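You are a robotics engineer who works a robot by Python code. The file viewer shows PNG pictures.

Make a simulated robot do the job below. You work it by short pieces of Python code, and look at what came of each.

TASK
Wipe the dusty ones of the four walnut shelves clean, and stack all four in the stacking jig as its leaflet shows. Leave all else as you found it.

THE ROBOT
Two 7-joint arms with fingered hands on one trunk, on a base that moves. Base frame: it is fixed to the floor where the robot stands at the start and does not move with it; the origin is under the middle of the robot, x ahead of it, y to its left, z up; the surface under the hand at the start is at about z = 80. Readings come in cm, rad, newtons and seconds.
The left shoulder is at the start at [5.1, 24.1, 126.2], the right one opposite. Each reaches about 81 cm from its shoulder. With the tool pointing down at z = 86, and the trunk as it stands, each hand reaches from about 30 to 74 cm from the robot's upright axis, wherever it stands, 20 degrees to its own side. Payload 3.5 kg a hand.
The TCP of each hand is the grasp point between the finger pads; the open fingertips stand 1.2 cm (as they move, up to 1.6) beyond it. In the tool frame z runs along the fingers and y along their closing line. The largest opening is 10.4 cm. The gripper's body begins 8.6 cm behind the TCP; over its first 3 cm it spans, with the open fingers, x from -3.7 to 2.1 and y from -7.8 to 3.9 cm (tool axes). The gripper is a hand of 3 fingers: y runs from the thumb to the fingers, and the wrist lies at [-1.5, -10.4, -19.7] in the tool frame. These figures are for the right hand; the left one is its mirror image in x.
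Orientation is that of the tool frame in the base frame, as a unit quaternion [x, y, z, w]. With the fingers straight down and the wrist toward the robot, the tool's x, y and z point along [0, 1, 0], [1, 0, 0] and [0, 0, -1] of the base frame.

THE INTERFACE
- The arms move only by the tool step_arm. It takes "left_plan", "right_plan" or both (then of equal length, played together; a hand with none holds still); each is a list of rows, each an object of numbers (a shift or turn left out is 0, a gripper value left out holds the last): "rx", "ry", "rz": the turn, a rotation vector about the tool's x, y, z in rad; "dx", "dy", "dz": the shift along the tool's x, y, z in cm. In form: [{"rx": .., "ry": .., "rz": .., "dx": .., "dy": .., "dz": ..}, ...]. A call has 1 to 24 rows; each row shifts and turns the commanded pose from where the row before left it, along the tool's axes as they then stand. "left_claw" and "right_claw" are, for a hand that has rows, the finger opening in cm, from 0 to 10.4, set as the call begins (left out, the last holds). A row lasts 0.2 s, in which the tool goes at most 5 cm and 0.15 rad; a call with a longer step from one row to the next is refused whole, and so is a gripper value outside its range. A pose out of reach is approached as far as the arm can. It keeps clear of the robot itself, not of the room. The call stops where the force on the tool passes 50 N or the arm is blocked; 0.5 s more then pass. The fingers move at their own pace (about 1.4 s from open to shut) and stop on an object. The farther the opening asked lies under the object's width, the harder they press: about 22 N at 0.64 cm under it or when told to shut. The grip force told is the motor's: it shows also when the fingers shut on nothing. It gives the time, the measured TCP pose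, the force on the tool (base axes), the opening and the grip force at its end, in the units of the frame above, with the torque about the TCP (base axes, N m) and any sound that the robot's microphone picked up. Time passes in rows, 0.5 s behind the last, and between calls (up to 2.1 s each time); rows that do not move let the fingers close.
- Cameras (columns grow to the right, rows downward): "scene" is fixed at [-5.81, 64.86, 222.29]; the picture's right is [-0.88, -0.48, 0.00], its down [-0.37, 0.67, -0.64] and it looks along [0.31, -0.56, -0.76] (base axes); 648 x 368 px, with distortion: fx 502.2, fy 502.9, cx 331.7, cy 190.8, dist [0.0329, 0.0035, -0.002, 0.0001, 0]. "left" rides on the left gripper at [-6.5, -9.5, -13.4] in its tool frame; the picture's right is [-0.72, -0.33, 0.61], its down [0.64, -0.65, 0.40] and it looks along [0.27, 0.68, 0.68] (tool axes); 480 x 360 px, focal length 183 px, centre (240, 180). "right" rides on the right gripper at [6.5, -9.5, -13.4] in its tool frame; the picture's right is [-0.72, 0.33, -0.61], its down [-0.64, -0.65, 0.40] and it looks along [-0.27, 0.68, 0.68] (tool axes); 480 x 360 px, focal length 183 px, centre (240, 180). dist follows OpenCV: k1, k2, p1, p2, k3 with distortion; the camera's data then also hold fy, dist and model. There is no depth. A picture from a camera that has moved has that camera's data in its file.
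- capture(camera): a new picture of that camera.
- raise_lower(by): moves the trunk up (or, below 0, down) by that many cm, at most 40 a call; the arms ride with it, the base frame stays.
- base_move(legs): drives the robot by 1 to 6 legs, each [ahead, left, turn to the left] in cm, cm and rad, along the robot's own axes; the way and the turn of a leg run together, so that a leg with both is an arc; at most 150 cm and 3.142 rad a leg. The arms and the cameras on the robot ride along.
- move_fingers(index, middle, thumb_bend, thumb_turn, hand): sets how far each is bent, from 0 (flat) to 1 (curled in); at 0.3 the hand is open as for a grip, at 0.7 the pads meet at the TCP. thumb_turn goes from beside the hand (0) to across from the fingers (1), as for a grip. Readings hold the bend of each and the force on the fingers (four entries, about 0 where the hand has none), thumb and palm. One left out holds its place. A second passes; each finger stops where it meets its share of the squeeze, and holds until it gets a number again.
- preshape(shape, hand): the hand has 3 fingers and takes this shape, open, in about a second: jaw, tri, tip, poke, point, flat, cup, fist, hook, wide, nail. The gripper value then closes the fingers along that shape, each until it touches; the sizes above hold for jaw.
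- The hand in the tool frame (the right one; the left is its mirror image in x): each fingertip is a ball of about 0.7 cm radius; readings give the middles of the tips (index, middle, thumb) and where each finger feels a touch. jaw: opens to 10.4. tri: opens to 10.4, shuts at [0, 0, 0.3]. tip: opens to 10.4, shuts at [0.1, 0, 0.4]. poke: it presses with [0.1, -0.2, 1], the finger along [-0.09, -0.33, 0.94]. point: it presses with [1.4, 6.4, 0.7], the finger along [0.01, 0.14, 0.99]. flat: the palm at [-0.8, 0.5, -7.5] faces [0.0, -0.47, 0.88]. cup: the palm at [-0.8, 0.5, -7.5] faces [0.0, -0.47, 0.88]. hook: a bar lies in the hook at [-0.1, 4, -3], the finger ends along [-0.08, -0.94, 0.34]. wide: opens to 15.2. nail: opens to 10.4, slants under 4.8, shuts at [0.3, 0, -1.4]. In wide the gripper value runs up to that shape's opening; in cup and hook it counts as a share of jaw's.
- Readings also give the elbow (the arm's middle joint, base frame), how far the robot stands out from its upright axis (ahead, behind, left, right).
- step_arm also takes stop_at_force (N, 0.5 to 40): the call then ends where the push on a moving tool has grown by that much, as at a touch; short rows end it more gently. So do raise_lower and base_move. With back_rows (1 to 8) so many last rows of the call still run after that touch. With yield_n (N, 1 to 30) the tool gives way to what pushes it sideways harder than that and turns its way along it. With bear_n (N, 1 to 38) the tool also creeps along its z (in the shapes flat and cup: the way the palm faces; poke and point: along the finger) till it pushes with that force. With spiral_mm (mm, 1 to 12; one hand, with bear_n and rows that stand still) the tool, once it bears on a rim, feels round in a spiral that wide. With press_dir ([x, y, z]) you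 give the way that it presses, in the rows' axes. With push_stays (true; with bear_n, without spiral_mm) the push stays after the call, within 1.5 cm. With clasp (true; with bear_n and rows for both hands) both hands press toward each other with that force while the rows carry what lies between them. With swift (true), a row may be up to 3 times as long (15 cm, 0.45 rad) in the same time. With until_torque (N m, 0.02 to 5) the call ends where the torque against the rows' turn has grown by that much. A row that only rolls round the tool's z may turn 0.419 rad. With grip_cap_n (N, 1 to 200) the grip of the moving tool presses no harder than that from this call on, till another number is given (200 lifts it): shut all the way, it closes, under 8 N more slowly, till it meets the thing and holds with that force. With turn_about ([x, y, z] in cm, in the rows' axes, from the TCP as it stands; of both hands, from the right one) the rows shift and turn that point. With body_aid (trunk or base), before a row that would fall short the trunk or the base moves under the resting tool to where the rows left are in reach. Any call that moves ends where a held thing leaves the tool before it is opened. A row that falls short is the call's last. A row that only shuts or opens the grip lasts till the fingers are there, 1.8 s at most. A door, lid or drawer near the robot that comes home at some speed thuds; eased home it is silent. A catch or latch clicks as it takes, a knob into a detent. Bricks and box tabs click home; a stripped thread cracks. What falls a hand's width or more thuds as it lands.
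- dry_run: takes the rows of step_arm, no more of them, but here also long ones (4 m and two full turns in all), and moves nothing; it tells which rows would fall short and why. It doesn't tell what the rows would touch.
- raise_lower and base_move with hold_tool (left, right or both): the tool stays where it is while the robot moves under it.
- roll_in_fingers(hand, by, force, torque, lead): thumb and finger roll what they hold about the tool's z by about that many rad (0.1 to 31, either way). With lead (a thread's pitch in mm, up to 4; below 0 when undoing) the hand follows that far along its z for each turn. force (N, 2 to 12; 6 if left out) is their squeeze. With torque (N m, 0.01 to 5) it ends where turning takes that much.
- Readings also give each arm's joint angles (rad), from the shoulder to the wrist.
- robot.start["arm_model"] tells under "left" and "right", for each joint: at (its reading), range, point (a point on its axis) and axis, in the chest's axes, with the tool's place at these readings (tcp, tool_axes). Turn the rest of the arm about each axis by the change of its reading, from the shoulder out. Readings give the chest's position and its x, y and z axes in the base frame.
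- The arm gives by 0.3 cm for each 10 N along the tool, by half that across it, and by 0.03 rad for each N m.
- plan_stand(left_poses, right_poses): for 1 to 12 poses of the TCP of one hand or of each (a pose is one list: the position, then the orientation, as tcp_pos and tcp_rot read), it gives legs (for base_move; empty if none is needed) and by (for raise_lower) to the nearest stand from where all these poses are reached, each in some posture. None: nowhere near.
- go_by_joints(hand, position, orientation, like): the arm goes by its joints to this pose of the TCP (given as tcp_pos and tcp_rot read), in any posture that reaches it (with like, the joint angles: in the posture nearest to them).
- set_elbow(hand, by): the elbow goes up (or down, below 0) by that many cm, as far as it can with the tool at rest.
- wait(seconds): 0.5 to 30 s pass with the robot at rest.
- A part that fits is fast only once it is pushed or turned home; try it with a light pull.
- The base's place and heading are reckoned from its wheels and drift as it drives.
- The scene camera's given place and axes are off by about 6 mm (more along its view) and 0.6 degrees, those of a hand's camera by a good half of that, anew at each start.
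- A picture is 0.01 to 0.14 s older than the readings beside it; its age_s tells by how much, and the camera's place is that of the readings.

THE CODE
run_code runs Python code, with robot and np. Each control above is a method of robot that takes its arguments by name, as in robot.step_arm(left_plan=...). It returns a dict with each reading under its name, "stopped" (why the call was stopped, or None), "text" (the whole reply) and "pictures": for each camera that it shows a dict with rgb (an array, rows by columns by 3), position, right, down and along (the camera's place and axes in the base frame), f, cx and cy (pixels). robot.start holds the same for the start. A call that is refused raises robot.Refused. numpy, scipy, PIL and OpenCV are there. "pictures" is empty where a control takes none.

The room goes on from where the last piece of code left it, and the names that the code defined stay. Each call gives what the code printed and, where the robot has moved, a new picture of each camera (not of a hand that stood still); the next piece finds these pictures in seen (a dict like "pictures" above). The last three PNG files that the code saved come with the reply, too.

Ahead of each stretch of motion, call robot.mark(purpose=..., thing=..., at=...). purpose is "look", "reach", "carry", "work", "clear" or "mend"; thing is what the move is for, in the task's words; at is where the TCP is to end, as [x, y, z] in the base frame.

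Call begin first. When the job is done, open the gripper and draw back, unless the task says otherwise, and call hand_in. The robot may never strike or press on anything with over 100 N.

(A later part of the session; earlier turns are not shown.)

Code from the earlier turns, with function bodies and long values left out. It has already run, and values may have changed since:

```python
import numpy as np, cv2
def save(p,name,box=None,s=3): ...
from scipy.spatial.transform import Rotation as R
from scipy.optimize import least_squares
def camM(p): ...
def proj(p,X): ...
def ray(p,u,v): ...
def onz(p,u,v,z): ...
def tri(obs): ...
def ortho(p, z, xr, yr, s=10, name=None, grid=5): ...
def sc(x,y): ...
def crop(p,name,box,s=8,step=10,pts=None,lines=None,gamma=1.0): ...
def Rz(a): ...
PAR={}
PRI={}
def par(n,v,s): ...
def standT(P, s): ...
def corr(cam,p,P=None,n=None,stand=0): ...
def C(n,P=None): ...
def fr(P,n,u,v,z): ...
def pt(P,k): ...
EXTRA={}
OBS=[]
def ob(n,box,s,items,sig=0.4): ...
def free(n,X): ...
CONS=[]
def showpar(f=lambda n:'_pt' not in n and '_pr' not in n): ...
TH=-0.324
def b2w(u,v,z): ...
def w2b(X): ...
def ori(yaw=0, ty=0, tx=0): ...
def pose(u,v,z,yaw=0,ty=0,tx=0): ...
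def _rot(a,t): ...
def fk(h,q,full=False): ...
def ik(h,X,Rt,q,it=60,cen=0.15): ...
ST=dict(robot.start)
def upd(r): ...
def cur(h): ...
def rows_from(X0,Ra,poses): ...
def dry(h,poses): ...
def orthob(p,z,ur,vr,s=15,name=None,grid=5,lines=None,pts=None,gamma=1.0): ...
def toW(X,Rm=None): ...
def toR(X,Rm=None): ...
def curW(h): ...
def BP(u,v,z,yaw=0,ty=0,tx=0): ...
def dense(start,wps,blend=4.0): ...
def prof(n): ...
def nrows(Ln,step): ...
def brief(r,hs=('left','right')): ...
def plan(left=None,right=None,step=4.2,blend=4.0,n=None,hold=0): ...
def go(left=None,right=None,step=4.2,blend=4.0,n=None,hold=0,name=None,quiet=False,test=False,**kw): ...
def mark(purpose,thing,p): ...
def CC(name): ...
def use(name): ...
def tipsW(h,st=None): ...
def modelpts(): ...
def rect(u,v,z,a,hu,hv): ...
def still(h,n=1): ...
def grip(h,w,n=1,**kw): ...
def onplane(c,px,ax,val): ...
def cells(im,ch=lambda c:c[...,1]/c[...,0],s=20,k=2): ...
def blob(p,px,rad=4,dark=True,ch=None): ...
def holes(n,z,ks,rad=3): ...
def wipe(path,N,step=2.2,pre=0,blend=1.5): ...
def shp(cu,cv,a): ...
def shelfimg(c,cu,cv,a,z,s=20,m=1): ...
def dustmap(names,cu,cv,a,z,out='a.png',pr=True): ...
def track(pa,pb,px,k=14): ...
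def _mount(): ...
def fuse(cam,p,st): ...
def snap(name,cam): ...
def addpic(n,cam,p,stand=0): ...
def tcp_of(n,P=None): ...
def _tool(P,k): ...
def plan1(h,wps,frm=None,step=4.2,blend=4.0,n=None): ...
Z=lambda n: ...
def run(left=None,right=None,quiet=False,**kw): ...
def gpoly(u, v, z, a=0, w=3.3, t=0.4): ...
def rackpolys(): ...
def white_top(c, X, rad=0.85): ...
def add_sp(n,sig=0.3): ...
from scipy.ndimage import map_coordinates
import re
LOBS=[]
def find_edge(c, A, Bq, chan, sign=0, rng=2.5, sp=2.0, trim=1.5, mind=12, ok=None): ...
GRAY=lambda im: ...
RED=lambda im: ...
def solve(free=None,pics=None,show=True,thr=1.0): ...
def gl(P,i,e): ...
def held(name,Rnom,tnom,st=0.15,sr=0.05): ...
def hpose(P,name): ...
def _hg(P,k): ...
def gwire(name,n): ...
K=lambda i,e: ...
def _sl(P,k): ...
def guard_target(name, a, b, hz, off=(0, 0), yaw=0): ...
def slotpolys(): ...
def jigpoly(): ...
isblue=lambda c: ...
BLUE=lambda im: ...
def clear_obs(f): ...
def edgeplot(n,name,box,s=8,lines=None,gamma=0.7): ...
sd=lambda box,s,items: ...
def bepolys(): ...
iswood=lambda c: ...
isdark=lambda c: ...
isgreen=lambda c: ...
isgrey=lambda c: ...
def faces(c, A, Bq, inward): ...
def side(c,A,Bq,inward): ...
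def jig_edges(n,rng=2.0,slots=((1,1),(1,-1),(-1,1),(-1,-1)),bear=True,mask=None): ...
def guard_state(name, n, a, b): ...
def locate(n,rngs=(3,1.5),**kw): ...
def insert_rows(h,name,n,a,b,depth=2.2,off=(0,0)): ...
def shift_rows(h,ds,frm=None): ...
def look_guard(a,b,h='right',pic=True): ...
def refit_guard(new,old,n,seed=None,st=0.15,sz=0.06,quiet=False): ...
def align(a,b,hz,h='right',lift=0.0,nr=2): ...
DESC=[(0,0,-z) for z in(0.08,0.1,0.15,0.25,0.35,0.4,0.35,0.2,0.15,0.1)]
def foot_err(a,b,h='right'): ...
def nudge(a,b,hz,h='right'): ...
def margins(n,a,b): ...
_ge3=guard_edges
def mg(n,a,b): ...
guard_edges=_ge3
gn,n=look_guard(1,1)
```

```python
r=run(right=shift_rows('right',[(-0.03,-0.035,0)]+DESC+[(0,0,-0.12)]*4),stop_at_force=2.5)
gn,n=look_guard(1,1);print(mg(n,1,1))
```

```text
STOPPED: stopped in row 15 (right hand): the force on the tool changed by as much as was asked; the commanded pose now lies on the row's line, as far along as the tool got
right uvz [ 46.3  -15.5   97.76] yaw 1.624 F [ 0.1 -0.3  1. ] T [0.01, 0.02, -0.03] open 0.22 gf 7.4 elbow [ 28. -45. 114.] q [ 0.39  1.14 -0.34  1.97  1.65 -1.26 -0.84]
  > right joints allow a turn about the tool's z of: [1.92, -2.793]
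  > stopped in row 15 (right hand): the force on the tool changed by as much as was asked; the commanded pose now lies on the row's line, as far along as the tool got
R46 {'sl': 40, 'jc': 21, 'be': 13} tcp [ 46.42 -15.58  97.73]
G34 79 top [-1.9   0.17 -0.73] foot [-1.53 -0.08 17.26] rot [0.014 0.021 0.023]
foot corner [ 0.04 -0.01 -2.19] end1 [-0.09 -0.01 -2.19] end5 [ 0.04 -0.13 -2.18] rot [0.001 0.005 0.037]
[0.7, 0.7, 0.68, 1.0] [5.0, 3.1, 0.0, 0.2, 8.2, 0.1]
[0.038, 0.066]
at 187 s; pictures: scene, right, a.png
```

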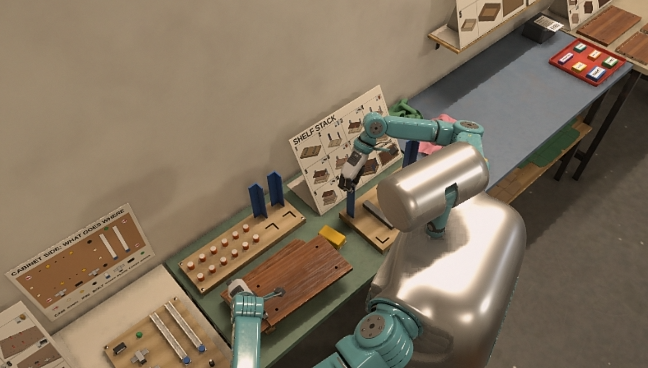

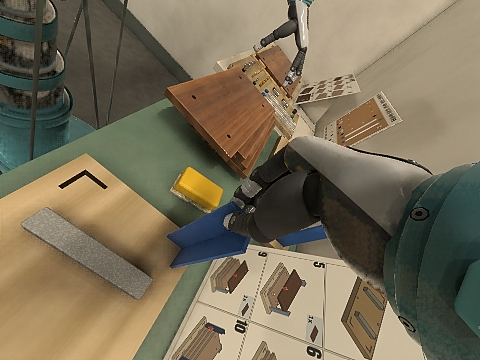

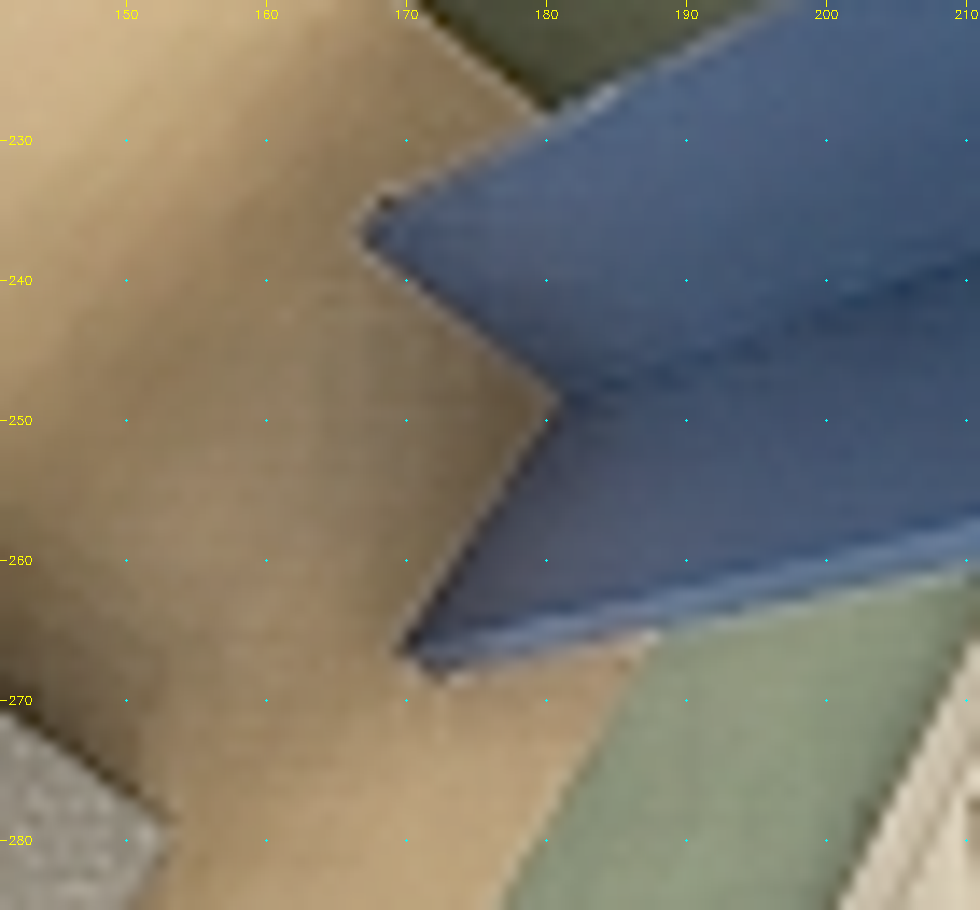

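```python
mark('clear','corner guard',curW('right')[0]+[0,0,5])
grip('right',2.0)
mark('reach','first shelf',BP(37,31,88.6))
r=upd(robot.preshape(shape='tip',hand='left'));print(ST['left_fingertips'],ST['left_opening'],ST['left_bend'])
snap('L47','left')
```

```text
right uvz [ 46.39 -15.58  97.73] yaw 1.626 F [0.3 0.2 0.1] T [0.05, -0.02, 0.0] open 1.93 gf 0.1 elbow [ 28. -45. 114.] q [ 0.39  1.14 -0.34  1.96  1.65 -1.26 -0.84]
  > right joints allow a turn about the tool's z of: [1.92, -2.793]
  tips [[0.57, 1.75, 0.36], [-1.18, 1.72, 0.42], [-0.04, -1.83, 0.26]] ff [0.0, 0.1, 0.0, 0.0, 0.0, 0.0]
[[-0.02, 5.82, 0.21], [0.9, -0.31, -4.51], [-0.09, -5.85, 0.08]] 9.72 [0.3, 0.92, 0.34, 0.97]
at 191 s; pictures: scene, right
```

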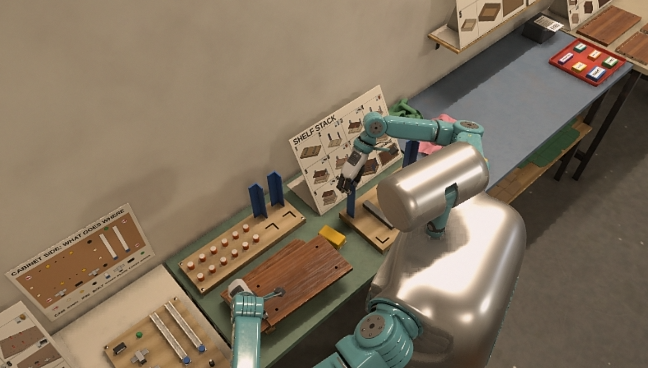

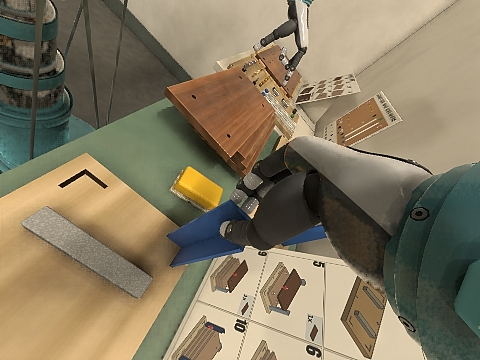

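```python
TILT=0.25
def clasp_pose(h,cu,cv,a,ztop,gap=0.0,dz=0.0,du=-1.3):
    s=1 if h=='left' else -1; p=np.array([cu,cv,ztop-0.33+dz])+Rz(a)@np.array([du,s*(15.8+gap),0])
    return BP(*p,a,-s*TILT)
X,Rm=curW('right')
T=clasp_pose('right',37.6,15.43,-0.063,89.1,0.8,5.5)
mark('reach','first shelf',clasp_pose('right',37.6,15.43,-0.063,89.1))
run(right=plan1('right',[(X+[0,0,5],Rm),BP(41,-7,101.5,0.8,0.1),T],blend=2.5,step=4.3))
r=upd(robot.preshape(shape='tip',hand='right'));print(ST['right_fingertips'],ST['right_opening'])
snap('R48','right');snap('L48','left');snap('S48','scene')
def shelf_lines(cu,cv,a,z): return [rect(cu,cv,z,a,8,15)]+[[b2w(*(np.array([cu,cv,z])+Rz(a)@np.array([i*4.86+0.45*np.cos(t),j*11.03+0.45*np.sin(t),0]))) for t in np.linspace(0,6.283,13)] for i in(-1,1) for j in(-1,1)]
crop(CC('R48'),'a.png',(0,0,480,360),3,step=20,lines=shelf_lines(37.6,15.43,-0.063,89.1))
crop(CC('L48'),'b.png',(0,0,480,360),3,step=20,lines=shelf_lines(37.6,15.43,-0.063,89.1))
```

```text
right uvz [ 40.3   -6.38 100.46] yaw 0.688 F [-0.1 -0.   0. ] T [0.02, 0.01, 0.01] open 1.93 gf 0.1 elbow [ 28. -42. 110.] q [ 0.42  0.97 -0.48  2.51  0.81 -1.4   0.73]
  > right hand out of reach, approached as far as the arm can: row 9 (row 9: joint 4 at its end (1 is at the shoulder); short by 0.6 cm and 0.052 rad)
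  > right joints allow a turn about the tool's z of: [0.0, -4.014]
[[0.01, 5.58, 0.33], [-0.88, -0.39, -4.37], [0.01, -5.78, 0.24]] 9.54
at 196 s; pictures: scene, right, a.png, b.png
```

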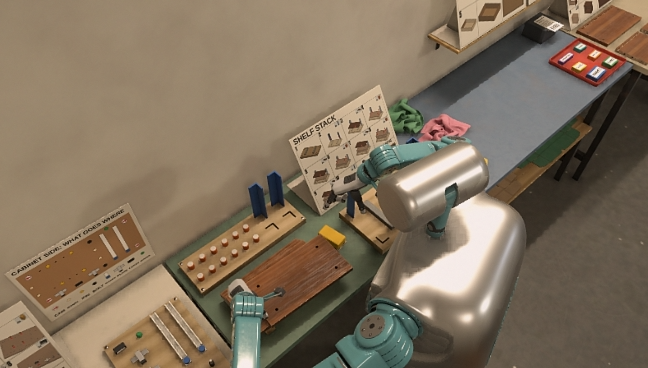

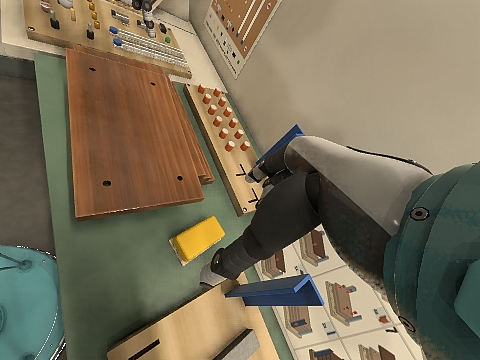

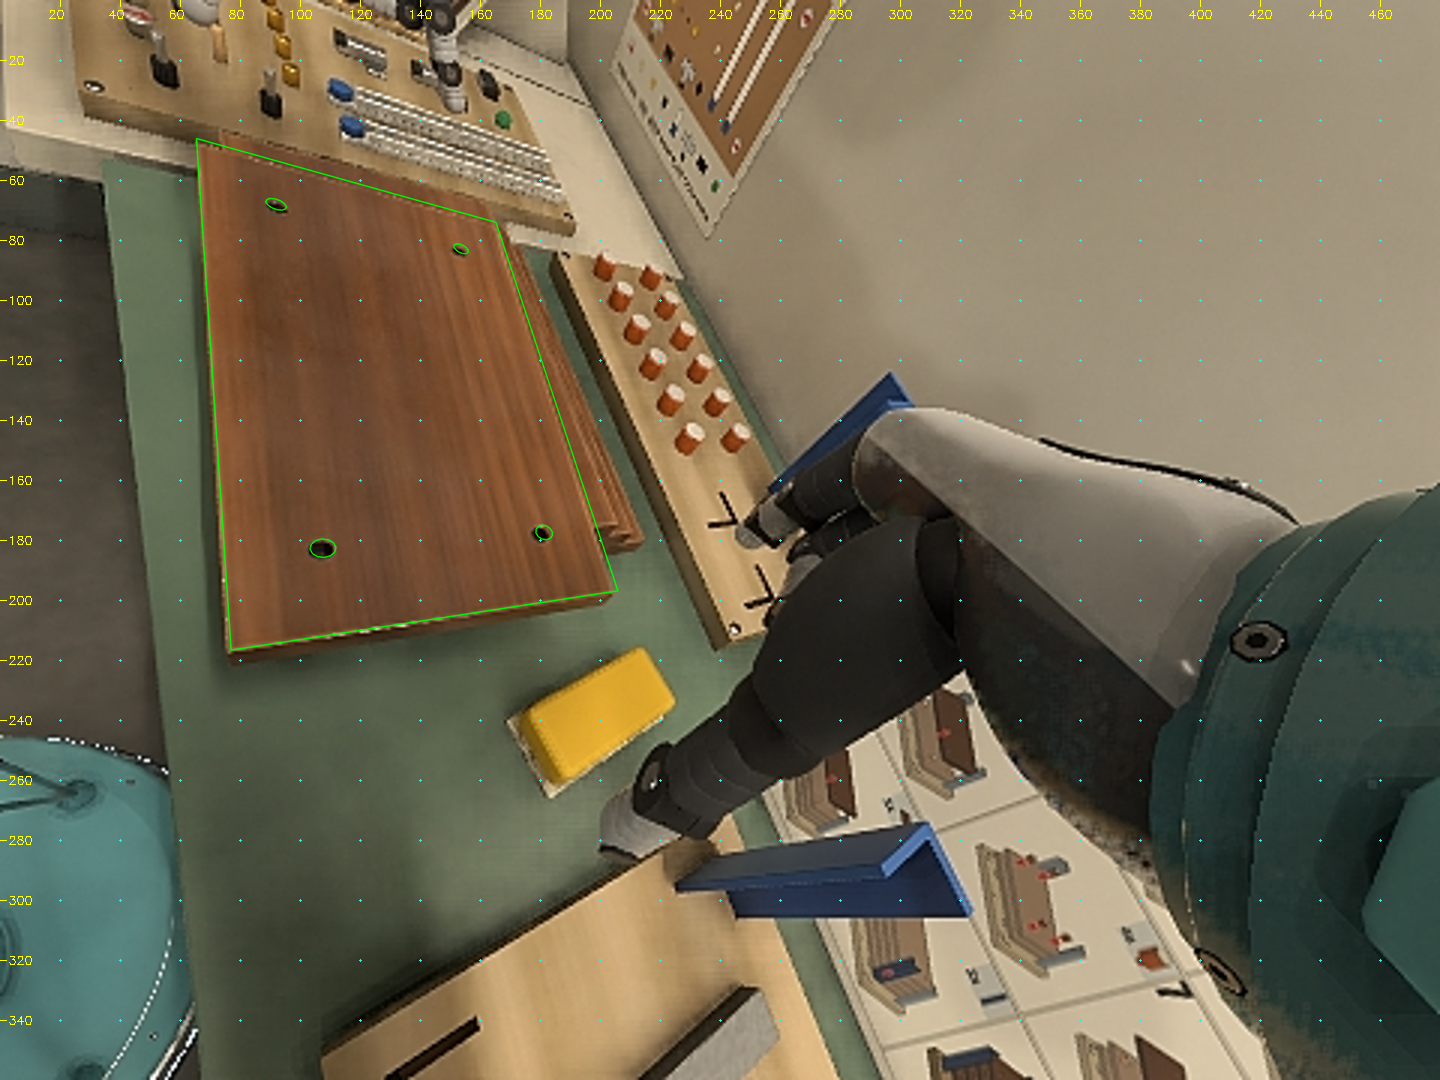

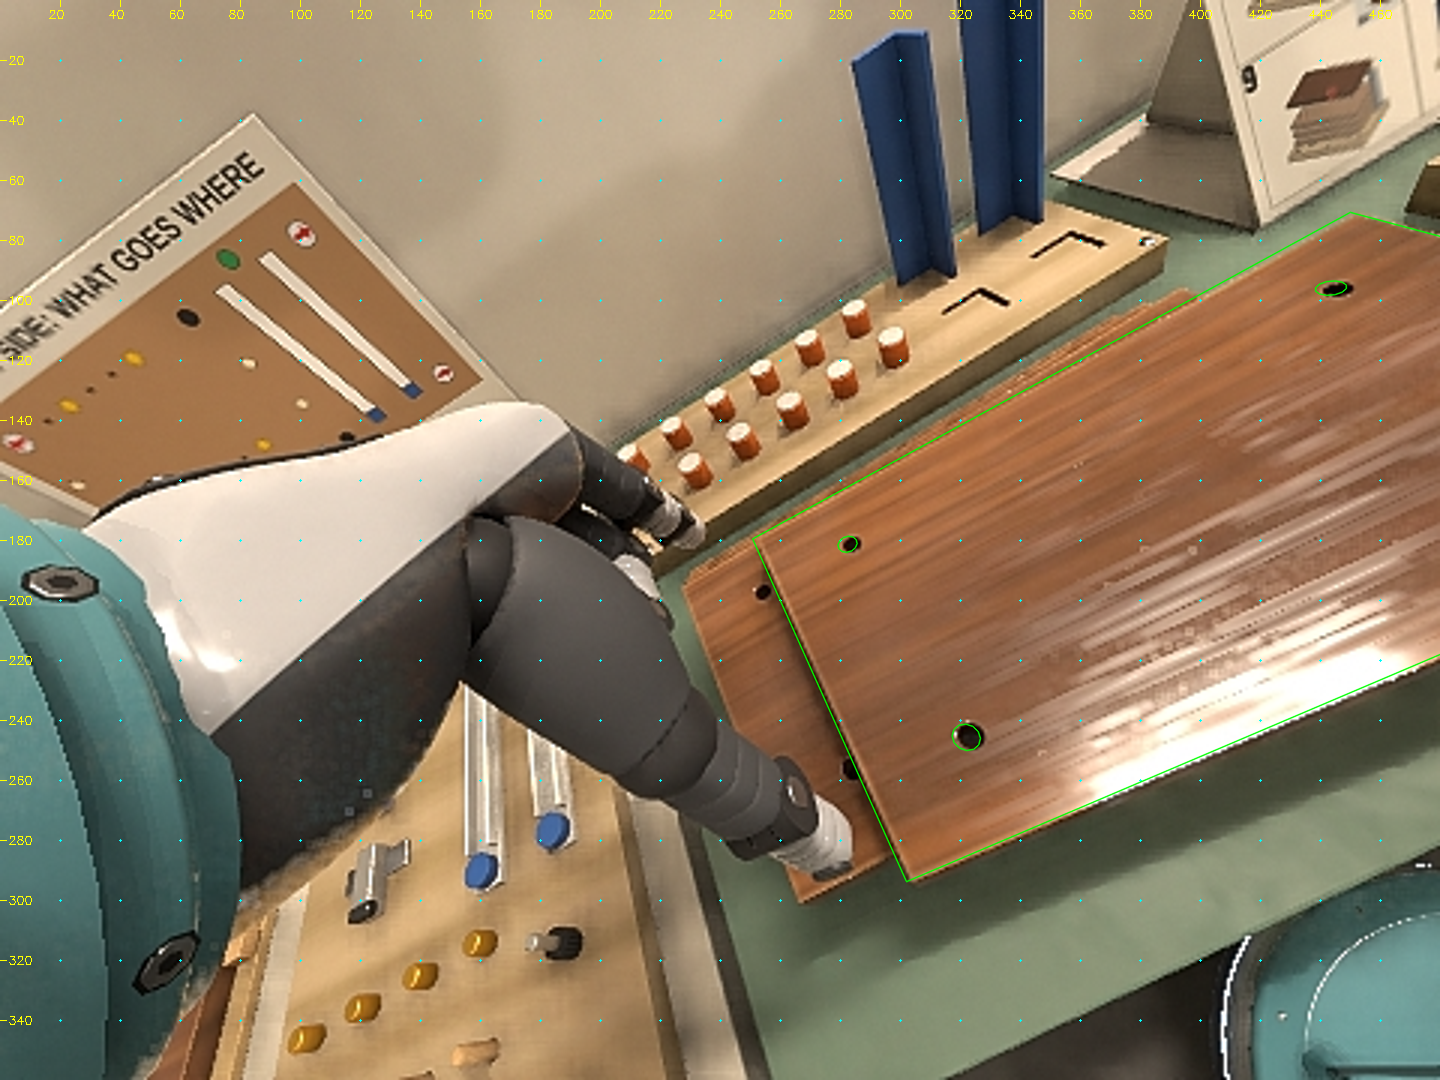

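```python
CH=(np.array([3.1,0,126.35])-[0.15,0.05,0],np.array(ST['chest axes']).T)
def chest_at(u,v,psi,dz=0):
    Q=Rz(TH+psi);return b2w(u,v,0)+Q@(CH[0]+[0,0,dz]),Q@CH[1]
def wrist(h,p): return p[0]+p[1]@np.array([1.5 if h=='left' else -1.5,-10.4,-19.7])
def swivel_ok(h,p,ch,nsw=36):
    # best joint margin over the elbow's circle (analytic), and the elbow there
    Xc=ch[1].T@(p[0]-ch[0]);Rc=ch[1].T@p[1];s=1 if h=='left' else -1
    S_=np.array([2,s*24.05,0]);W=Xc+Rc@np.array([s*1.5,-10.4,-19.7]);d=np.linalg.norm(W-S_)
    l1=np.hypot(30.2,2.9);l2=np.hypot(27.8,2.9)
    if d>l1+l2-0.3 or d<18: return -1,d,None
    n=(W-S_)/d;a=(l1**2-l2**2+d*d)/(2*d);r_=np.sqrt(l1**2-a*a)
    q4=np.pi-np.arccos((l1**2+l2**2-d*d)/(2*l1*l2))-np.arctan(2.9/30.2)-np.arctan(2.9/27.8)
    q4=np.pi-np.arccos((l1**2+l2**2-d*d)/(2*l1*l2))+0.2
    e1=np.cross(n,[0,0,1.]);e1/=np.linalg.norm(e1);e2=np.cross(e1,n);fl=Rc@np.array([0,0.6,0.8]);best=(-9,None)
    for t in np.linspace(0,2*np.pi,nsw,endpoint=False):
        E=S_+n*a+r_*(np.cos(t)*e1+np.sin(t)*e2)
        if E[2]>6: continue
        ua=(E-S_)/l1;fa=(W-E)/l2
        q2=np.arcsin(s*ua[1]);q6=np.arccos(fa@fl)
        m=min(q2+0.40,2.007-q6,2.513-q4,(58.2-d)/10)
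        if m>best[0]: best=(m,ch[0]+ch[1]@E)
    return best[0],d,best[1]
for h in('left','right'):
    q=ST[h+'_joint angles'];print(h,q,swivel_ok(h,curW(h),chest_at(0,0,-TH)))
x,Rm,ps,axs=fk('left',np.array([0,0,0,2.513,0,0,0]),True);print('min dist',np.linalg.norm(ps[5]-ps[1]))
x,Rm,ps,axs=fk('left',np.array([0,0,0,0.2,0,0,0]),True);print('max dist',np.linalg.norm(ps[5]-ps[1]),Rm.T@(ps[5]-x),Rm.T@axs[6])
JU,JV=w2b(fr(PAR,'jig',0,0,0))[:2];print(JU,JV,PAR['jig_a']-TH)
c=CC('R10');X,Rm=tcp_of('R10')
for nm,px,x in[('PIP',(255.5,165.5),2.0),('DIP',(240.5,183),1.6),('knuckle',(290,140),2.0),('thumbIP',(230,225),1.0)]:
    o=Rm.T@(c['position']-X);d=Rm.T@ray(c,*px);print(nm,(o+d*(x-o[0])/d[0]).round(1))
```

```text
left [1.079, 1.07, -1.293, 2.08, 0.927, -0.857, 0.866] (np.float64(0.43611861493625126), np.float64(34.50577655799435), array([ 23.32655105,  48.10503079, 127.37653456]))
right [0.421, 0.969, -0.475, 2.51, 0.813, -1.405, 0.728] (np.float64(0.005947222267489671), np.float64(23.72353715166906), array([ 16.66515345, -51.8221838 , 122.36776677]))
min dist 23.499614633793616
max dist 58.283681335761166 [  1.50858965 -10.44902462 -19.72280154] [-0.00005109 -0.60179904 -0.79864755]
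39.57062048171436 -31.010334623390992 -0.004358028144208548
PIP [ 2.   2.8 -3.7]
DIP [ 1.6  2.2 -1.3]
knuckle [ 2.   3.2 -7.6]
thumbIP [ 1.  -2.4 -1.7]
at 196 s; pictures: none, as the robot has not moved
```

```python
JZ=PAR['jig_z'];ZT=[JZ+PAR['be_h']+1.6+i*(1.6+2.2) for i in range(4)];print(ZT)
HY={(1,1):(-0.7,-0.1,0),(1,-1):(-1.5,0,0.12),(-1,1):(-0.7,0,0),(-1,-1):(-1.0,0,0)}
def jig_set(layers=(0,2,3)):
    o=[]
    for i in layers:
        for h in('left','right'):
            o+=[(h,f'cl{i}',clasp_pose(h,JU,JV,0,ZT[i])),(h,f'clf{i}',clasp_pose(h,JU-2.5,JV,0,ZT[i],0,1.2))]
    for (a,b),(yw,ty,tx) in HY.items():
        for z in(ZT[0]+1.7,ZT[2]+5): o.append(('left',f'ho{a}{b}',BP(JU+a*4.86,JV+b*11.03,z,yw,ty,tx)))
    for u,v,yw in[(66.1,35.9,0.5),(60.5,35.9,0.5),(66.1,14.5,0.15)]: o.append(('left','sp',BP(u,v,84.2,yw)))
    return o
def score(st,items,dz=0):
    ch=chest_at(*st,dz);ds=[]
    for h,nm,p in items:
        s=1 if h=='left' else -1;d=np.linalg.norm(wrist(h,p)-(ch[0]+ch[1]@[2,s*24.05,0]));ds.append((min(d-23.5,58.3-d),nm,h))
    return min(ds)
res=[]
it=jig_set()
for u in np.arange(-8,2.1,1):
    for v in np.arange(-34,-5,2):
        for ps in np.radians(np.arange(-45,6,5)): res.append((score((u,v,ps),it),u,v,round(np.degrees(ps))))
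res.sort(key=lambda x:-x[0][0]);print(res[:5])
it=jig_set((0,2));res=[]
for u in np.arange(-8,2.1,1):
    for v in np.arange(-34,-5,2):
        for ps in np.radians(np.arange(-45,6,5)): res.append((score((u,v,ps),it),u,v,round(np.degrees(ps))))
res.sort(key=lambda x:-x[0][0])
for x in res[:12]:
    ch=chest_at(x[1],x[2],np.radians(x[3]));print(x,min((round(swivel_ok(h,p,ch)[0],2),nm,h) for h,nm,p in it))
```

```text
[np.float64(86.18842686294097), np.float64(89.98842686294097), np.float64(93.78842686294097), np.float64(97.58842686294098)]
[((np.float64(0.958233488653466), 'clf3', 'left'), np.float64(1.0), np.int64(-8), -25), ((np.float64(0.9088467463584244), 'clf3', 'left'), np.float64(1.0), np.int64(-6), -30), ((np.float64(0.8950953263613073), 'ho1-1', 'left'), np.float64(0.0), np.int64(-6), -30), ((np.float64(0.8751102603701568), 'ho1-1', 'left'), np.float64(-3.0), np.int64(-8), -30), ((np.float64(0.7743617311964215), 'ho1-1', 'left'), np.float64(-4.0), np.int64(-6), -35)]
((np.float64(1.8819929775505457), 'ho1-1', 'left'), np.float64(2.0), np.int64(-6), -30) (np.float64(0.08), 'clf2', 'left')
((np.float64(1.8464427440397628), 'ho1-1', 'left'), np.float64(-2.0), np.int64(-6), -35) (np.float64(0.07), 'clf2', 'left')
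((np.float64(1.7091115660124316), 'clf2', 'left'), np.float64(0.0), np.int64(-12), -20) (np.float64(0.06), 'clf2', 'left')
((np.float64(1.7018797899669593), 'clf2', 'left'), np.float64(-5.0), np.int64(-8), -35) (np.float64(0.06), 'clf2', 'left')
((np.float64(1.6852446872121618), 'ho1-1', 'left'), np.float64(-6.0), np.int64(-6), -40) (np.float64(0.07), 'clf2', 'left')
((np.float64(1.6839038918189289), 'clf2', 'left'), np.float64(-1.0), np.int64(-8), -30) (np.float64(0.06), 'clf2', 'left')
((np.float64(1.619406131929935), 'clf2', 'left'), np.float64(-4.0), np.int64(-10), -30) (np.float64(0.06), 'clf2', 'left')
((np.float64(1.5927376481890363), 'ho1-1', 'left'), np.float64(2.0), np.int64(-8), -25) (np.float64(0.08), 'clf2', 'left')
((np.float64(1.5676469744953465), 'ho1-1', 'left'), np.float64(-1.0), np.int64(-10), -25) (np.float64(0.07), 'clf2', 'left')
((np.float64(1.5337389605044116), 'clf2', 'left'), np.float64(-3.0), np.int64(-12), -25) (np.float64(0.06), 'clf2', 'left')
((np.float64(1.5103493913020998), 'clf2', 'left'), np.float64(-1.0), np.int64(-6), -35) (np.float64(0.05), 'clf2', 'left')
((np.float64(1.4967884129547784), 'clf2', 'left'), np.float64(1.0), np.int64(-14), -15) (np.float64(0.05), 'clf2', 'left')
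at 196 s; pictures: none, as the robot has not moved
```

```python
SH=[37.62,15.38,-0.063,89.1]
def both(lw,rw,lf=None,rf=None,step=4.2,blend=3,n=None,test=True):
    a=plan1('left',lw,lf,step,blend,n);b=plan1('right',rw,rf,step,blend,n);N=max(len(a),len(b))
    a=plan1('left',lw,lf,step,blend,N);b=plan1('right',rw,rf,step,blend,N)
    if test:
        t=robot.dry_run(left_plan=a[:24],right_plan=b[:24])['text']
        if not t.startswith('every row'): raise RuntimeError(t)
    return a,b
def one(h,w,frm=None,step=4.2,blend=4,n=None):
    a=plan1(h,w,frm,step,blend,n)
    t=robot.dry_run(**{h+'_plan':a if len(a)<=24 else plan1(h,w,frm,step,blend,24)})['text']
    if not t.startswith('every row'): raise RuntimeError(t)
    return a
a,b=both([clasp_pose('left',*SH,0.8,3)],[BP(40,-3,94.5,0.25,0.2),clasp_pose('right',*SH,0.8,2.6)])
run(a,b,left_claw=7,right_claw=7)
print(ST['left_fingertips'],ST['right_fingertips'])
for h in('left','right'): print(w2b(clasp_pose(h,*SH,0.8,0)[0]),R.from_matrix(clasp_pose(h,*SH)[1].T@curW(h)[1]).as_rotvec().round(3))
snap('R49','right');snap('L49','left')
crop(CC('R49'),'a.png',(0,0,480,360),3,step=20,lines=shelf_lines(*SH),pts=tipsW('right'))
crop(CC('L49'),'b.png',(0,0,480,360),3,step=20,lines=shelf_lines(*SH),pts=tipsW('left'))
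```

```text
left uvz [37.5  31.95 91.82] yaw -0.064 F [ 0.6 -0.2  0.2] T [-0.03, -0.01, -0.01] open 7.33 gf 0.1 elbow [  4.  52. 116.] q [ 1.03  1.03 -1.33  1.96  0.96 -0.74  0.72]
right uvz [35.23 -0.86 91.26] yaw -0.065 F [ 0.   0.2 -0.7] T [-0.02, -0.02, 0.01] open 6.96 gf 0.1 elbow [ 20. -31.  99.] q [ 0.15  0.48 -0.84  2.46 -0.22 -1.74  1.36]
  > left joints allow a turn about the tool's z of: [3.142, -2.443]
  > right joints allow a turn about the tool's z of: [0.524, -6.109]
[[-0.1, 4.31, 0.41], [0.83, -0.34, -4.66], [-0.05, -4.28, 0.26]] [[0.01, 4.24, 0.37], [-0.93, -0.4, -4.72], [0.02, -4.34, 0.28]]
[37.36768734 32.02891403 88.77      ] [ 0.003 -0.006  0.   ]
[35.27747066 -1.10522236 88.77      ] [ 0.    -0.003  0.002]
at 200 s; pictures: scene, right, left, a.png, b.png
```

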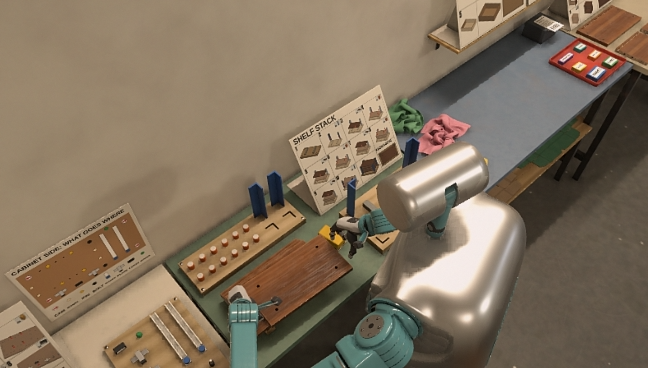

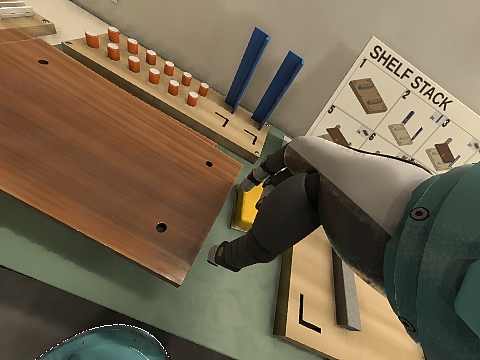

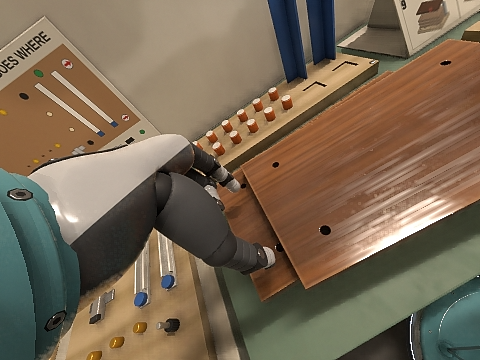

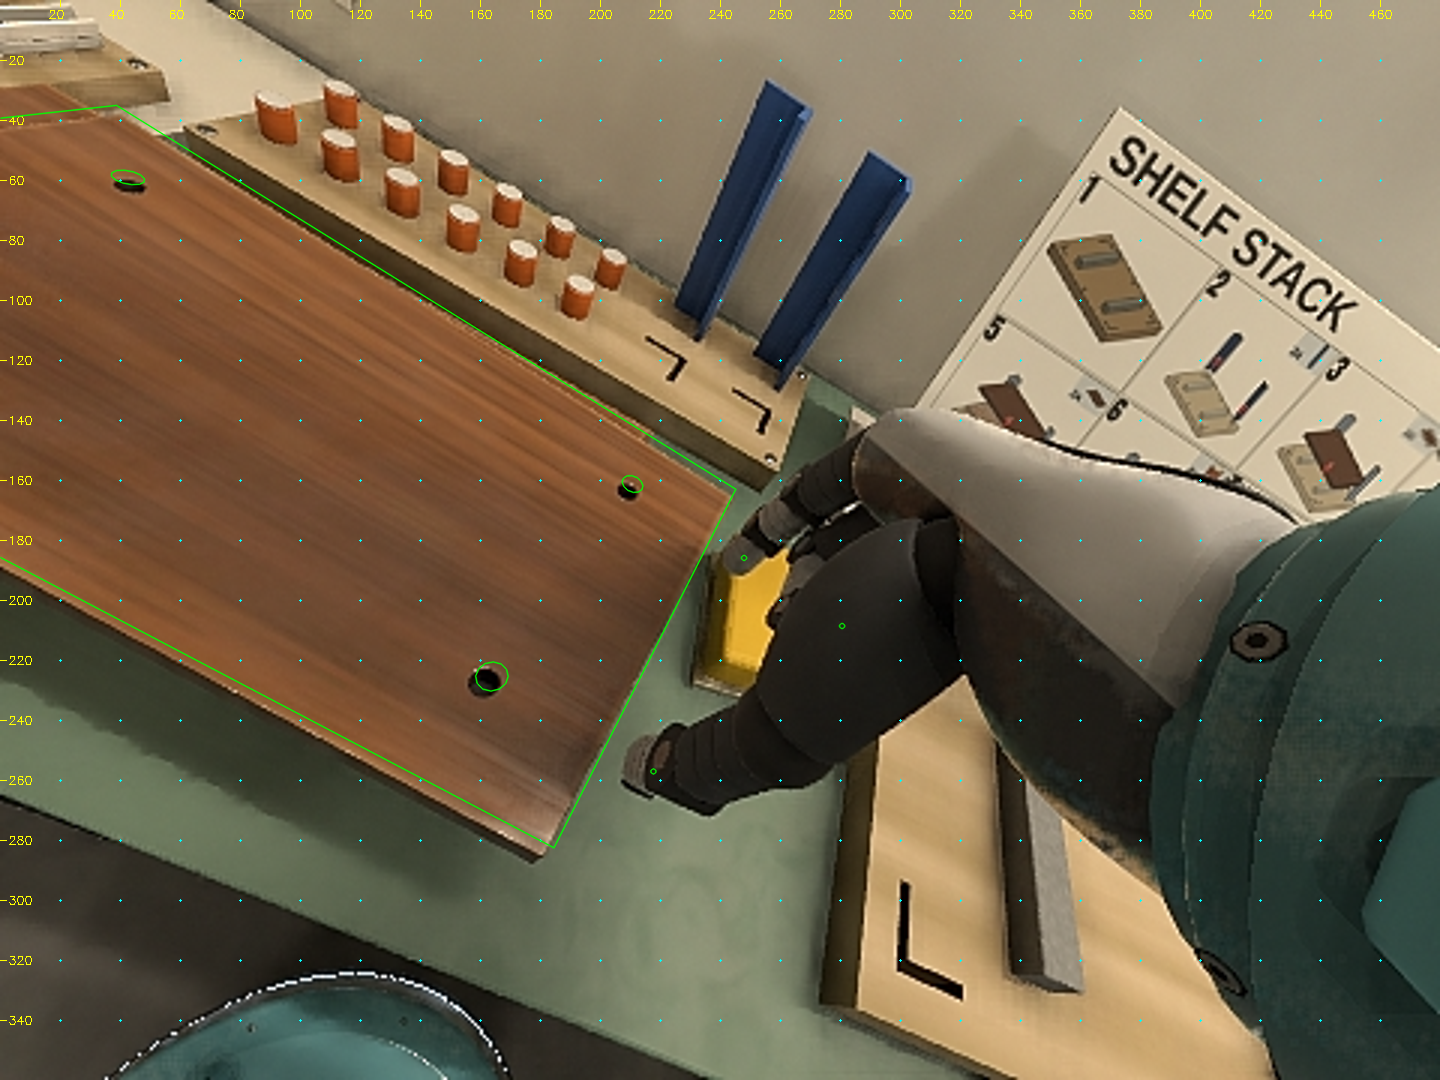

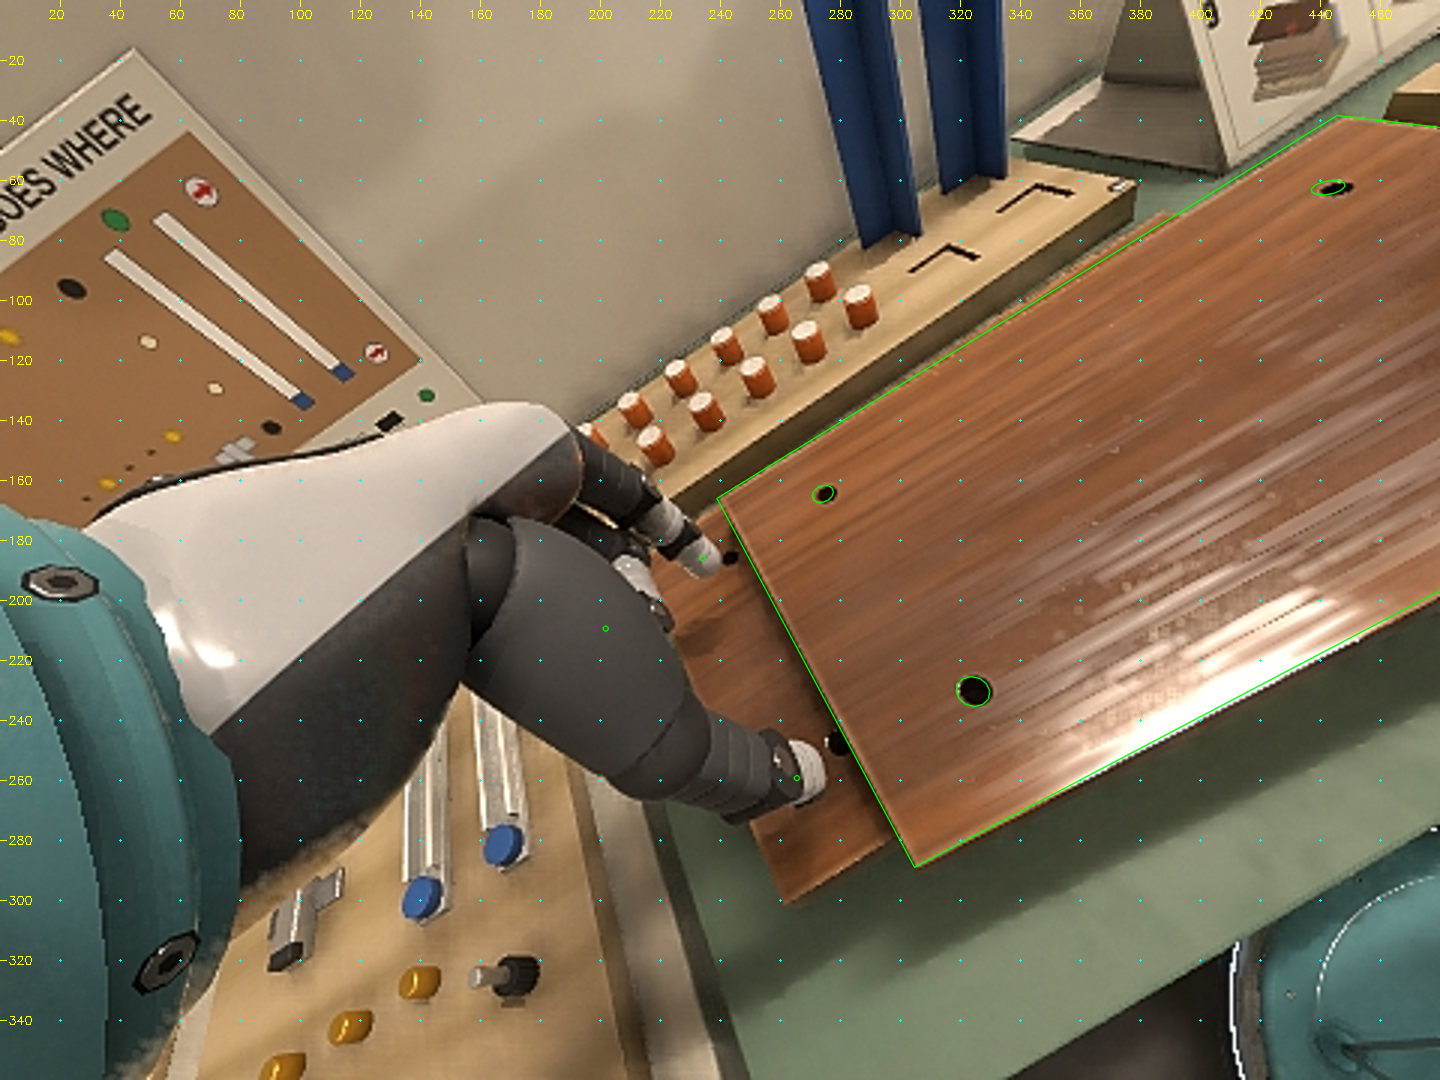

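```python
for k_,v in(('sh_u',8.0),('sh_v',15.0),('sh_t',1.6)): PAR[k_]=v;PRI[k_]=(v,0.01)
par('ho_r',0.45,0.05)
def new_shelf(name,cu,cv,a,z,sp=1.0,sz=0.15,sr=0.002,sa=0.05):
    X=b2w(cu,cv,z);par(name+'_x',X[0],sp);par(name+'_y',X[1],sp);par(name+'_z',z,sz);par(name+'_a',TH+a,sa);par(name+'_rx',0,sr);par(name+'_ry',0,sr)
def spose(P,name): return np.array([P[name+'_x'],P[name+'_y'],P[name+'_z']]),Rz(P[name+'_a'])@R.from_rotvec([P[name+'_rx'],P[name+'_ry'],0]).as_matrix()
def _sf(P,k):
    X,Q=spose(P,k[1]);return X+Q@(np.array([k[3]*P['ho_u'],k[4]*P['ho_v'],0]) if k[2]=='h' else np.array([k[3]*P['sh_u'],k[4]*P['sh_v'],-P['sh_t'] if k[2]=='b' else 0]))
EXTRA['sf']=_sf
def sinfo(name):
    X,Q=spose(PAR,name);b=w2b(X);return [round(b[0],2),round(b[1],2),round(PAR[name+'_a']-TH,4),round(b[2],2)]
def find_hole(c,X,Q=np.eye(3),rad=None,search=0.7):
    rad=rad or PAR['ho_r'];im=np.asarray(c['rgb']).astype(float);g=im[...,0]
    if (X-c['position'])@c['along']<3: return None
    q=proj(c,X)[0]
    if not(8<q[0]<im.shape[1]-8 and 8<q[1]<im.shape[0]-8): return None
    def samp(p2):
        u=proj(c,X+np.c_[p2,np.zeros(len(p2))]@Q.T);return map_coordinates(g,[u[:,1]-0.5,u[:,0]-0.5],order=1,mode='nearest')
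    ang=np.linspace(0,2*np.pi,24,endpoint=False);D=np.c_[np.cos(ang),np.sin(ang)]
    gr=np.array([(a,b) for a in np.arange(-search,search+0.01,0.07) for b in np.arange(-search,search+0.01,0.07)])
    inn=np.vstack([D*rad*0.65,D[::3]*rad*0.3]);out=D*(rad+0.25)
    I=samp((gr[:,None]+inn).reshape(-1,2)).reshape(len(gr),-1).mean(1);O=np.percentile(samp((gr[:,None]+out).reshape(-1,2)).reshape(len(gr),-1),15,axis=1)
    i=(O-I).argmax();cen=gr[i].copy()
    if O[i]-I[i]<0.25*O[i] or O[i]<45: return None
    rs=np.arange(0.1,rad+0.4,0.02)
    for it in range(3):
        pr=samp((cen+D[:,None]*rs[None,:,None]).reshape(-1,2)).reshape(24,-1);pts=[]
        for d,p in zip(D,pr):
            hi=np.median(p[-6:]);lo=p[:len(p)*2//3].min();j=np.where(p<(hi+lo)/2)[0]
            if hi-lo>20 and len(j) and j[-1]<len(p)-2:
                j=j[-1];pts.append(cen+d*(rs[j]+0.02*((hi+lo)/2-p[j])/(p[j+1]-p[j]+1e-9)))
        if len(pts)<16: return None
        pts=np.array(pts);f=least_squares(lambda x:np.linalg.norm(pts-x[:2],axis=1)-x[2],[*cen,rad],loss='soft_l1',f_scale=0.03);cen=f.x[:2]
    if abs(f.x[2]-rad)>0.13: return None
    return proj(c,X+Q@np.r_[cen,0])[0],f.x[2],np.std(f.fun)
iswal=lambda c:c[0]>60 and 0.45<c[1]/c[0]<0.85 and c[2]/c[0]<0.72
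def shelf_obs(n,name,rng=2.5,search=0.7,edges=True,skip=()):
    clear_obs(lambda o:o[0]==n and o[1][0]=='sf' and o[1][1]==name)
    c=CC(n);X,Q=spose(PAR,name);info=[]
    for a in(-1,1):
        for b in(-1,1):
            if (a,b) in skip: continue
            k=('sf',name,'h',a,b);f=find_hole(c,pt(PAR,k),Q,search=search)
            if f: OBS.append((n,k,f[0],0.25));info.append((a,b,round(f[1],2),round(f[2],2)))
    if edges:
        cs=[(1,1),(-1,1),(-1,-1),(1,-1)]
        for i in range(4):
            ka,kb=('sf',name,'t')+cs[i],('sf',name,'t')+cs[(i+1)%4];A,Bq=pt(PAR,ka),pt(PAR,kb);inw=np.cross([0,0,1.],Bq-A);inw/=np.linalg.norm(inw)
            if faces(c,A,Bq,inw): ka,kb=('sf',name,'b')+cs[i],('sf',name,'b')+cs[(i+1)%4];A,Bq=pt(PAR,ka),pt(PAR,kb);s=side(c,A,Bq,np.array([0,0,1.]))
            else: s=side(c,A,Bq,inw)
            okin=lambda c:c[0]>c[1]+12 and c[0]>c[2]+18;okout=lambda c:isgreen(c) or (c[0]>120 and c[1]/c[0]>0.76)
            e=find_edge(c,A,Bq,lambda im:im[...,0]-1.25*im[...,1],s,rng,6,3,12,(lambda c0,c1:okout(c0) and okin(c1)) if s>0 else (lambda c0,c1:okin(c0) and okout(c1)))
            if len(e)>=4: LOBS.append((n,ka,kb,e,0.6));info.append(len(e))
    return info
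def swire(name): return [[pt(PAR,('sf',name,t,a,b)) for a,b in[(1,1),(1,-1),(-1,-1),(-1,1),(1,1)]] for t in'tb']+[[pt(PAR,('sf',name,'h',a,b))+PAR['ho_r']*np.array([np.cos(t),np.sin(t),0]) for t in np.linspace(0,6.283,13)] for a in(-1,1) for b in(-1,1)]
new_shelf('A1',*SH)
for n_ in('R48','L48','R49','L49'):
    use(n_);add_sp(n_);print(shelf_obs(n_,'A1',3.5))
print(shelf_obs('L10','A1',3),jig_edges('R48',3),jig_edges('R49',3))
CONS.append(lambda P:(P['A1_z']-P['pile_z'])/0.02)
CAL=['S0','R0','L0','L1','L8','L9','R9','R10','L10','R38','R48','L48','R49','L49','R30','R35','R39','R45']
clear_obs(lambda o:o[1][0]=='hg')
import time;t=time.time()
FREE='(scene|left|right|pb|jig|pile|sp|scr|sl|jg|be|js|ho|A1)_|g_(u|v|du|dv|h)$|stag|('+'|'.join(x for x in CAL if x[0]!='S')+')_p'
solve(FREE,CAL);print(time.time()-t);showpar(lambda n:re.match('(left|right|pb|jig|pile|sp|scr|sl|jg|be|js|ho|A1|g)_',n));print(sinfo('A1'))
for n_ in('L49','R49'): print(w2b(tcp_of(n_)[0]))
```

```text
R48 [(0, 1, np.float64(1.09)), (0, 2, np.float64(1.16)), (0, 3, np.float64(1.15)), (0, 4, np.float64(1.15)), (0, 5, np.float64(1.15)), (1, 2, np.float64(1.27)), (1, 3, np.float64(1.26)), (1, 4, np.float64(1.27)), (1, 5, np.float64(1.21))]
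[(-1, -1, np.float64(0.42), np.float64(0.01)), (-1, 1, np.float64(0.39), np.float64(0.04)), (1, -1, np.float64(0.41), np.float64(0.01)), (1, 1, np.float64(0.38), np.float64(0.02)), 21, 20]
L48 [(0, 1, np.float64(1.13)), (0, 2, np.float64(1.11)), (0, 3, np.float64(1.12)), (0, 4, np.float64(1.13)), (0, 5, np.float64(1.13)), (1, 0, np.float64(1.23)), (1, 1, np.float64(1.22)), (1, 2, np.float64(1.18)), (1, 3, np.float64(1.15)), (1, 4, np.float64(1.14)), (1, 5, np.float64(1.17))]
[(-1, 1, np.float64(0.43), np.float64(0.01)), (1, -1, np.float64(0.4), np.float64(0.03)), (1, 1, np.float64(0.41), np.float64(0.02)), 13]
R49 [(0, 0, np.float64(0.93)), (0, 1, np.float64(1.16)), (0, 2, np.float64(1.14)), (0, 3, np.float64(1.15)), (0, 4, np.float64(1.15)), (0, 5, np.float64(1.15)), (1, 1, np.float64(1.12)), (1, 2, np.float64(1.14)), (1, 3, np.float64(1.13)), (1, 4, np.float64(1.08)), (1, 5, np.float64(1.15))]
[(-1, -1, np.float64(0.42), np.float64(0.01)), (1, -1, np.float64(0.4), np.float64(0.02)), (1, 1, np.float64(0.41), np.float64(0.02)), 21, 7]
L49 [(0, 1, np.float64(1.19)), (0, 2, np.float64(1.12)), (0, 3, np.float64(1.12)), (0, 4, np.float64(1.14)), (0, 5, np.float64(1.16)), (1, 1, np.float64(1.13)), (1, 2, np.float64(1.05)), (1, 3, np.float64(1.11)), (1, 4, np.float64(1.11)), (1, 5, np.float64(1.11))]
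[(-1, 1, np.float64(0.43), np.float64(0.01)), (1, -1, np.float64(0.39), np.float64(0.02)), (1, 1, np.float64(0.41), np.float64(0.01)), 7]
[(-1, 1, np.float64(0.43), np.float64(0.01)), (1, -1, np.float64(0.4), np.float64(0.03)), (1, 1, np.float64(0.41), np.float64(0.01)), 12] {'sl': 18, 'jc': 23, 'be': 4} {'sl': 4, 'jc': 17, 'be': 7}
rms 0.227 349
   L1 ('tool', 'L1', (0, -5.95, 0.2)) [-0.3 -1.1]
   L48 (('sf', 'A1', 't', 1, -1), ('sf', 'A1', 't', 1, 1)) [-0.2  1.2]
   L49 (('sf', 'A1', 't', 1, -1), ('sf', 'A1', 't', 1, 1)) [-0.3  1.7]
   R0 ('be', 1, -1, -1, 1) [-0.2  1.1]
   R10 ('tool', 'R10', (0.6, 1.6, 0.37)) [-0.1  1.4]
16.42393946647644
left_t0=0.075±0.049; left_r0=0.001±0.002; left_t1=0.008±0.053; left_r1=0.003±0.002; left_t2=0.190±0.078; left_r2=0.001±0.001; right_t0=-0.121±0.043; right_r0=0.002±0.001; right_t1=-0.017±0.045; right_r1=-0.001±0.001; right_t2=-0.441±0.074; right_r2=-0.005±0.001; pb_x=65.510±0.087; pb_y=-3.601±0.068; pb_a=-0.327±0.002; jig_x=27.626±0.057; jig_y=-42.009±0.052; jig_a=-0.327±0.001; pile_x=42.268±0.072; pile_y=6.945±0.051; pile_a=-0.329±0.002; pb_z=82.428±0.092; sp_h=2.226±0.064; sp_du=5.583±0.019; sp_dv=4.289±0.008; sp_u=-0.069±0.059; sp_v=18.382±0.054; scr_u=6.223±0.047; scr_v=20.217±0.049; g_u=-0.855±0.064; g_v=-11.479±0.056; g_du=6.158±0.041; g_dv=7.465±0.030; g_h=16.078±0.060; g_w=3.300±0.022; jig_z=82.626±0.084; sl_u=8.734±0.018; sl_v=15.744±0.031; jg_u=10.527±0.021; jg_v=17.532±0.034; ho_u=4.802±0.010; ho_v=10.970±0.016; pile_z=89.068±0.070; g_t=0.400±0.028; g_L=18.000±0.147; sl_w=0.536±0.004; sl_l=3.446±0.009; be_v=8.511±0.020; be_w=1.203±0.012; be_u=6.999±0.018; be_h=1.882±0.024; js_u=8.979±0.132; ho_r=0.450±0.050; A1_x=40.407±0.057; A1_y=2.670±0.048; A1_z=89.062±0.069; A1_a=-0.392±0.001; A1_rx=-0.000±0.001; A1_ry=-0.000±0.002
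[np.float64(37.45), np.float64(15.4), np.float64(-0.0681), np.float64(89.06)]
[37.47928672 31.9990194  91.83922854]
[35.31798977 -0.76166476 91.25435986]
at 200 s; pictures: none, as the robot has not moved
```

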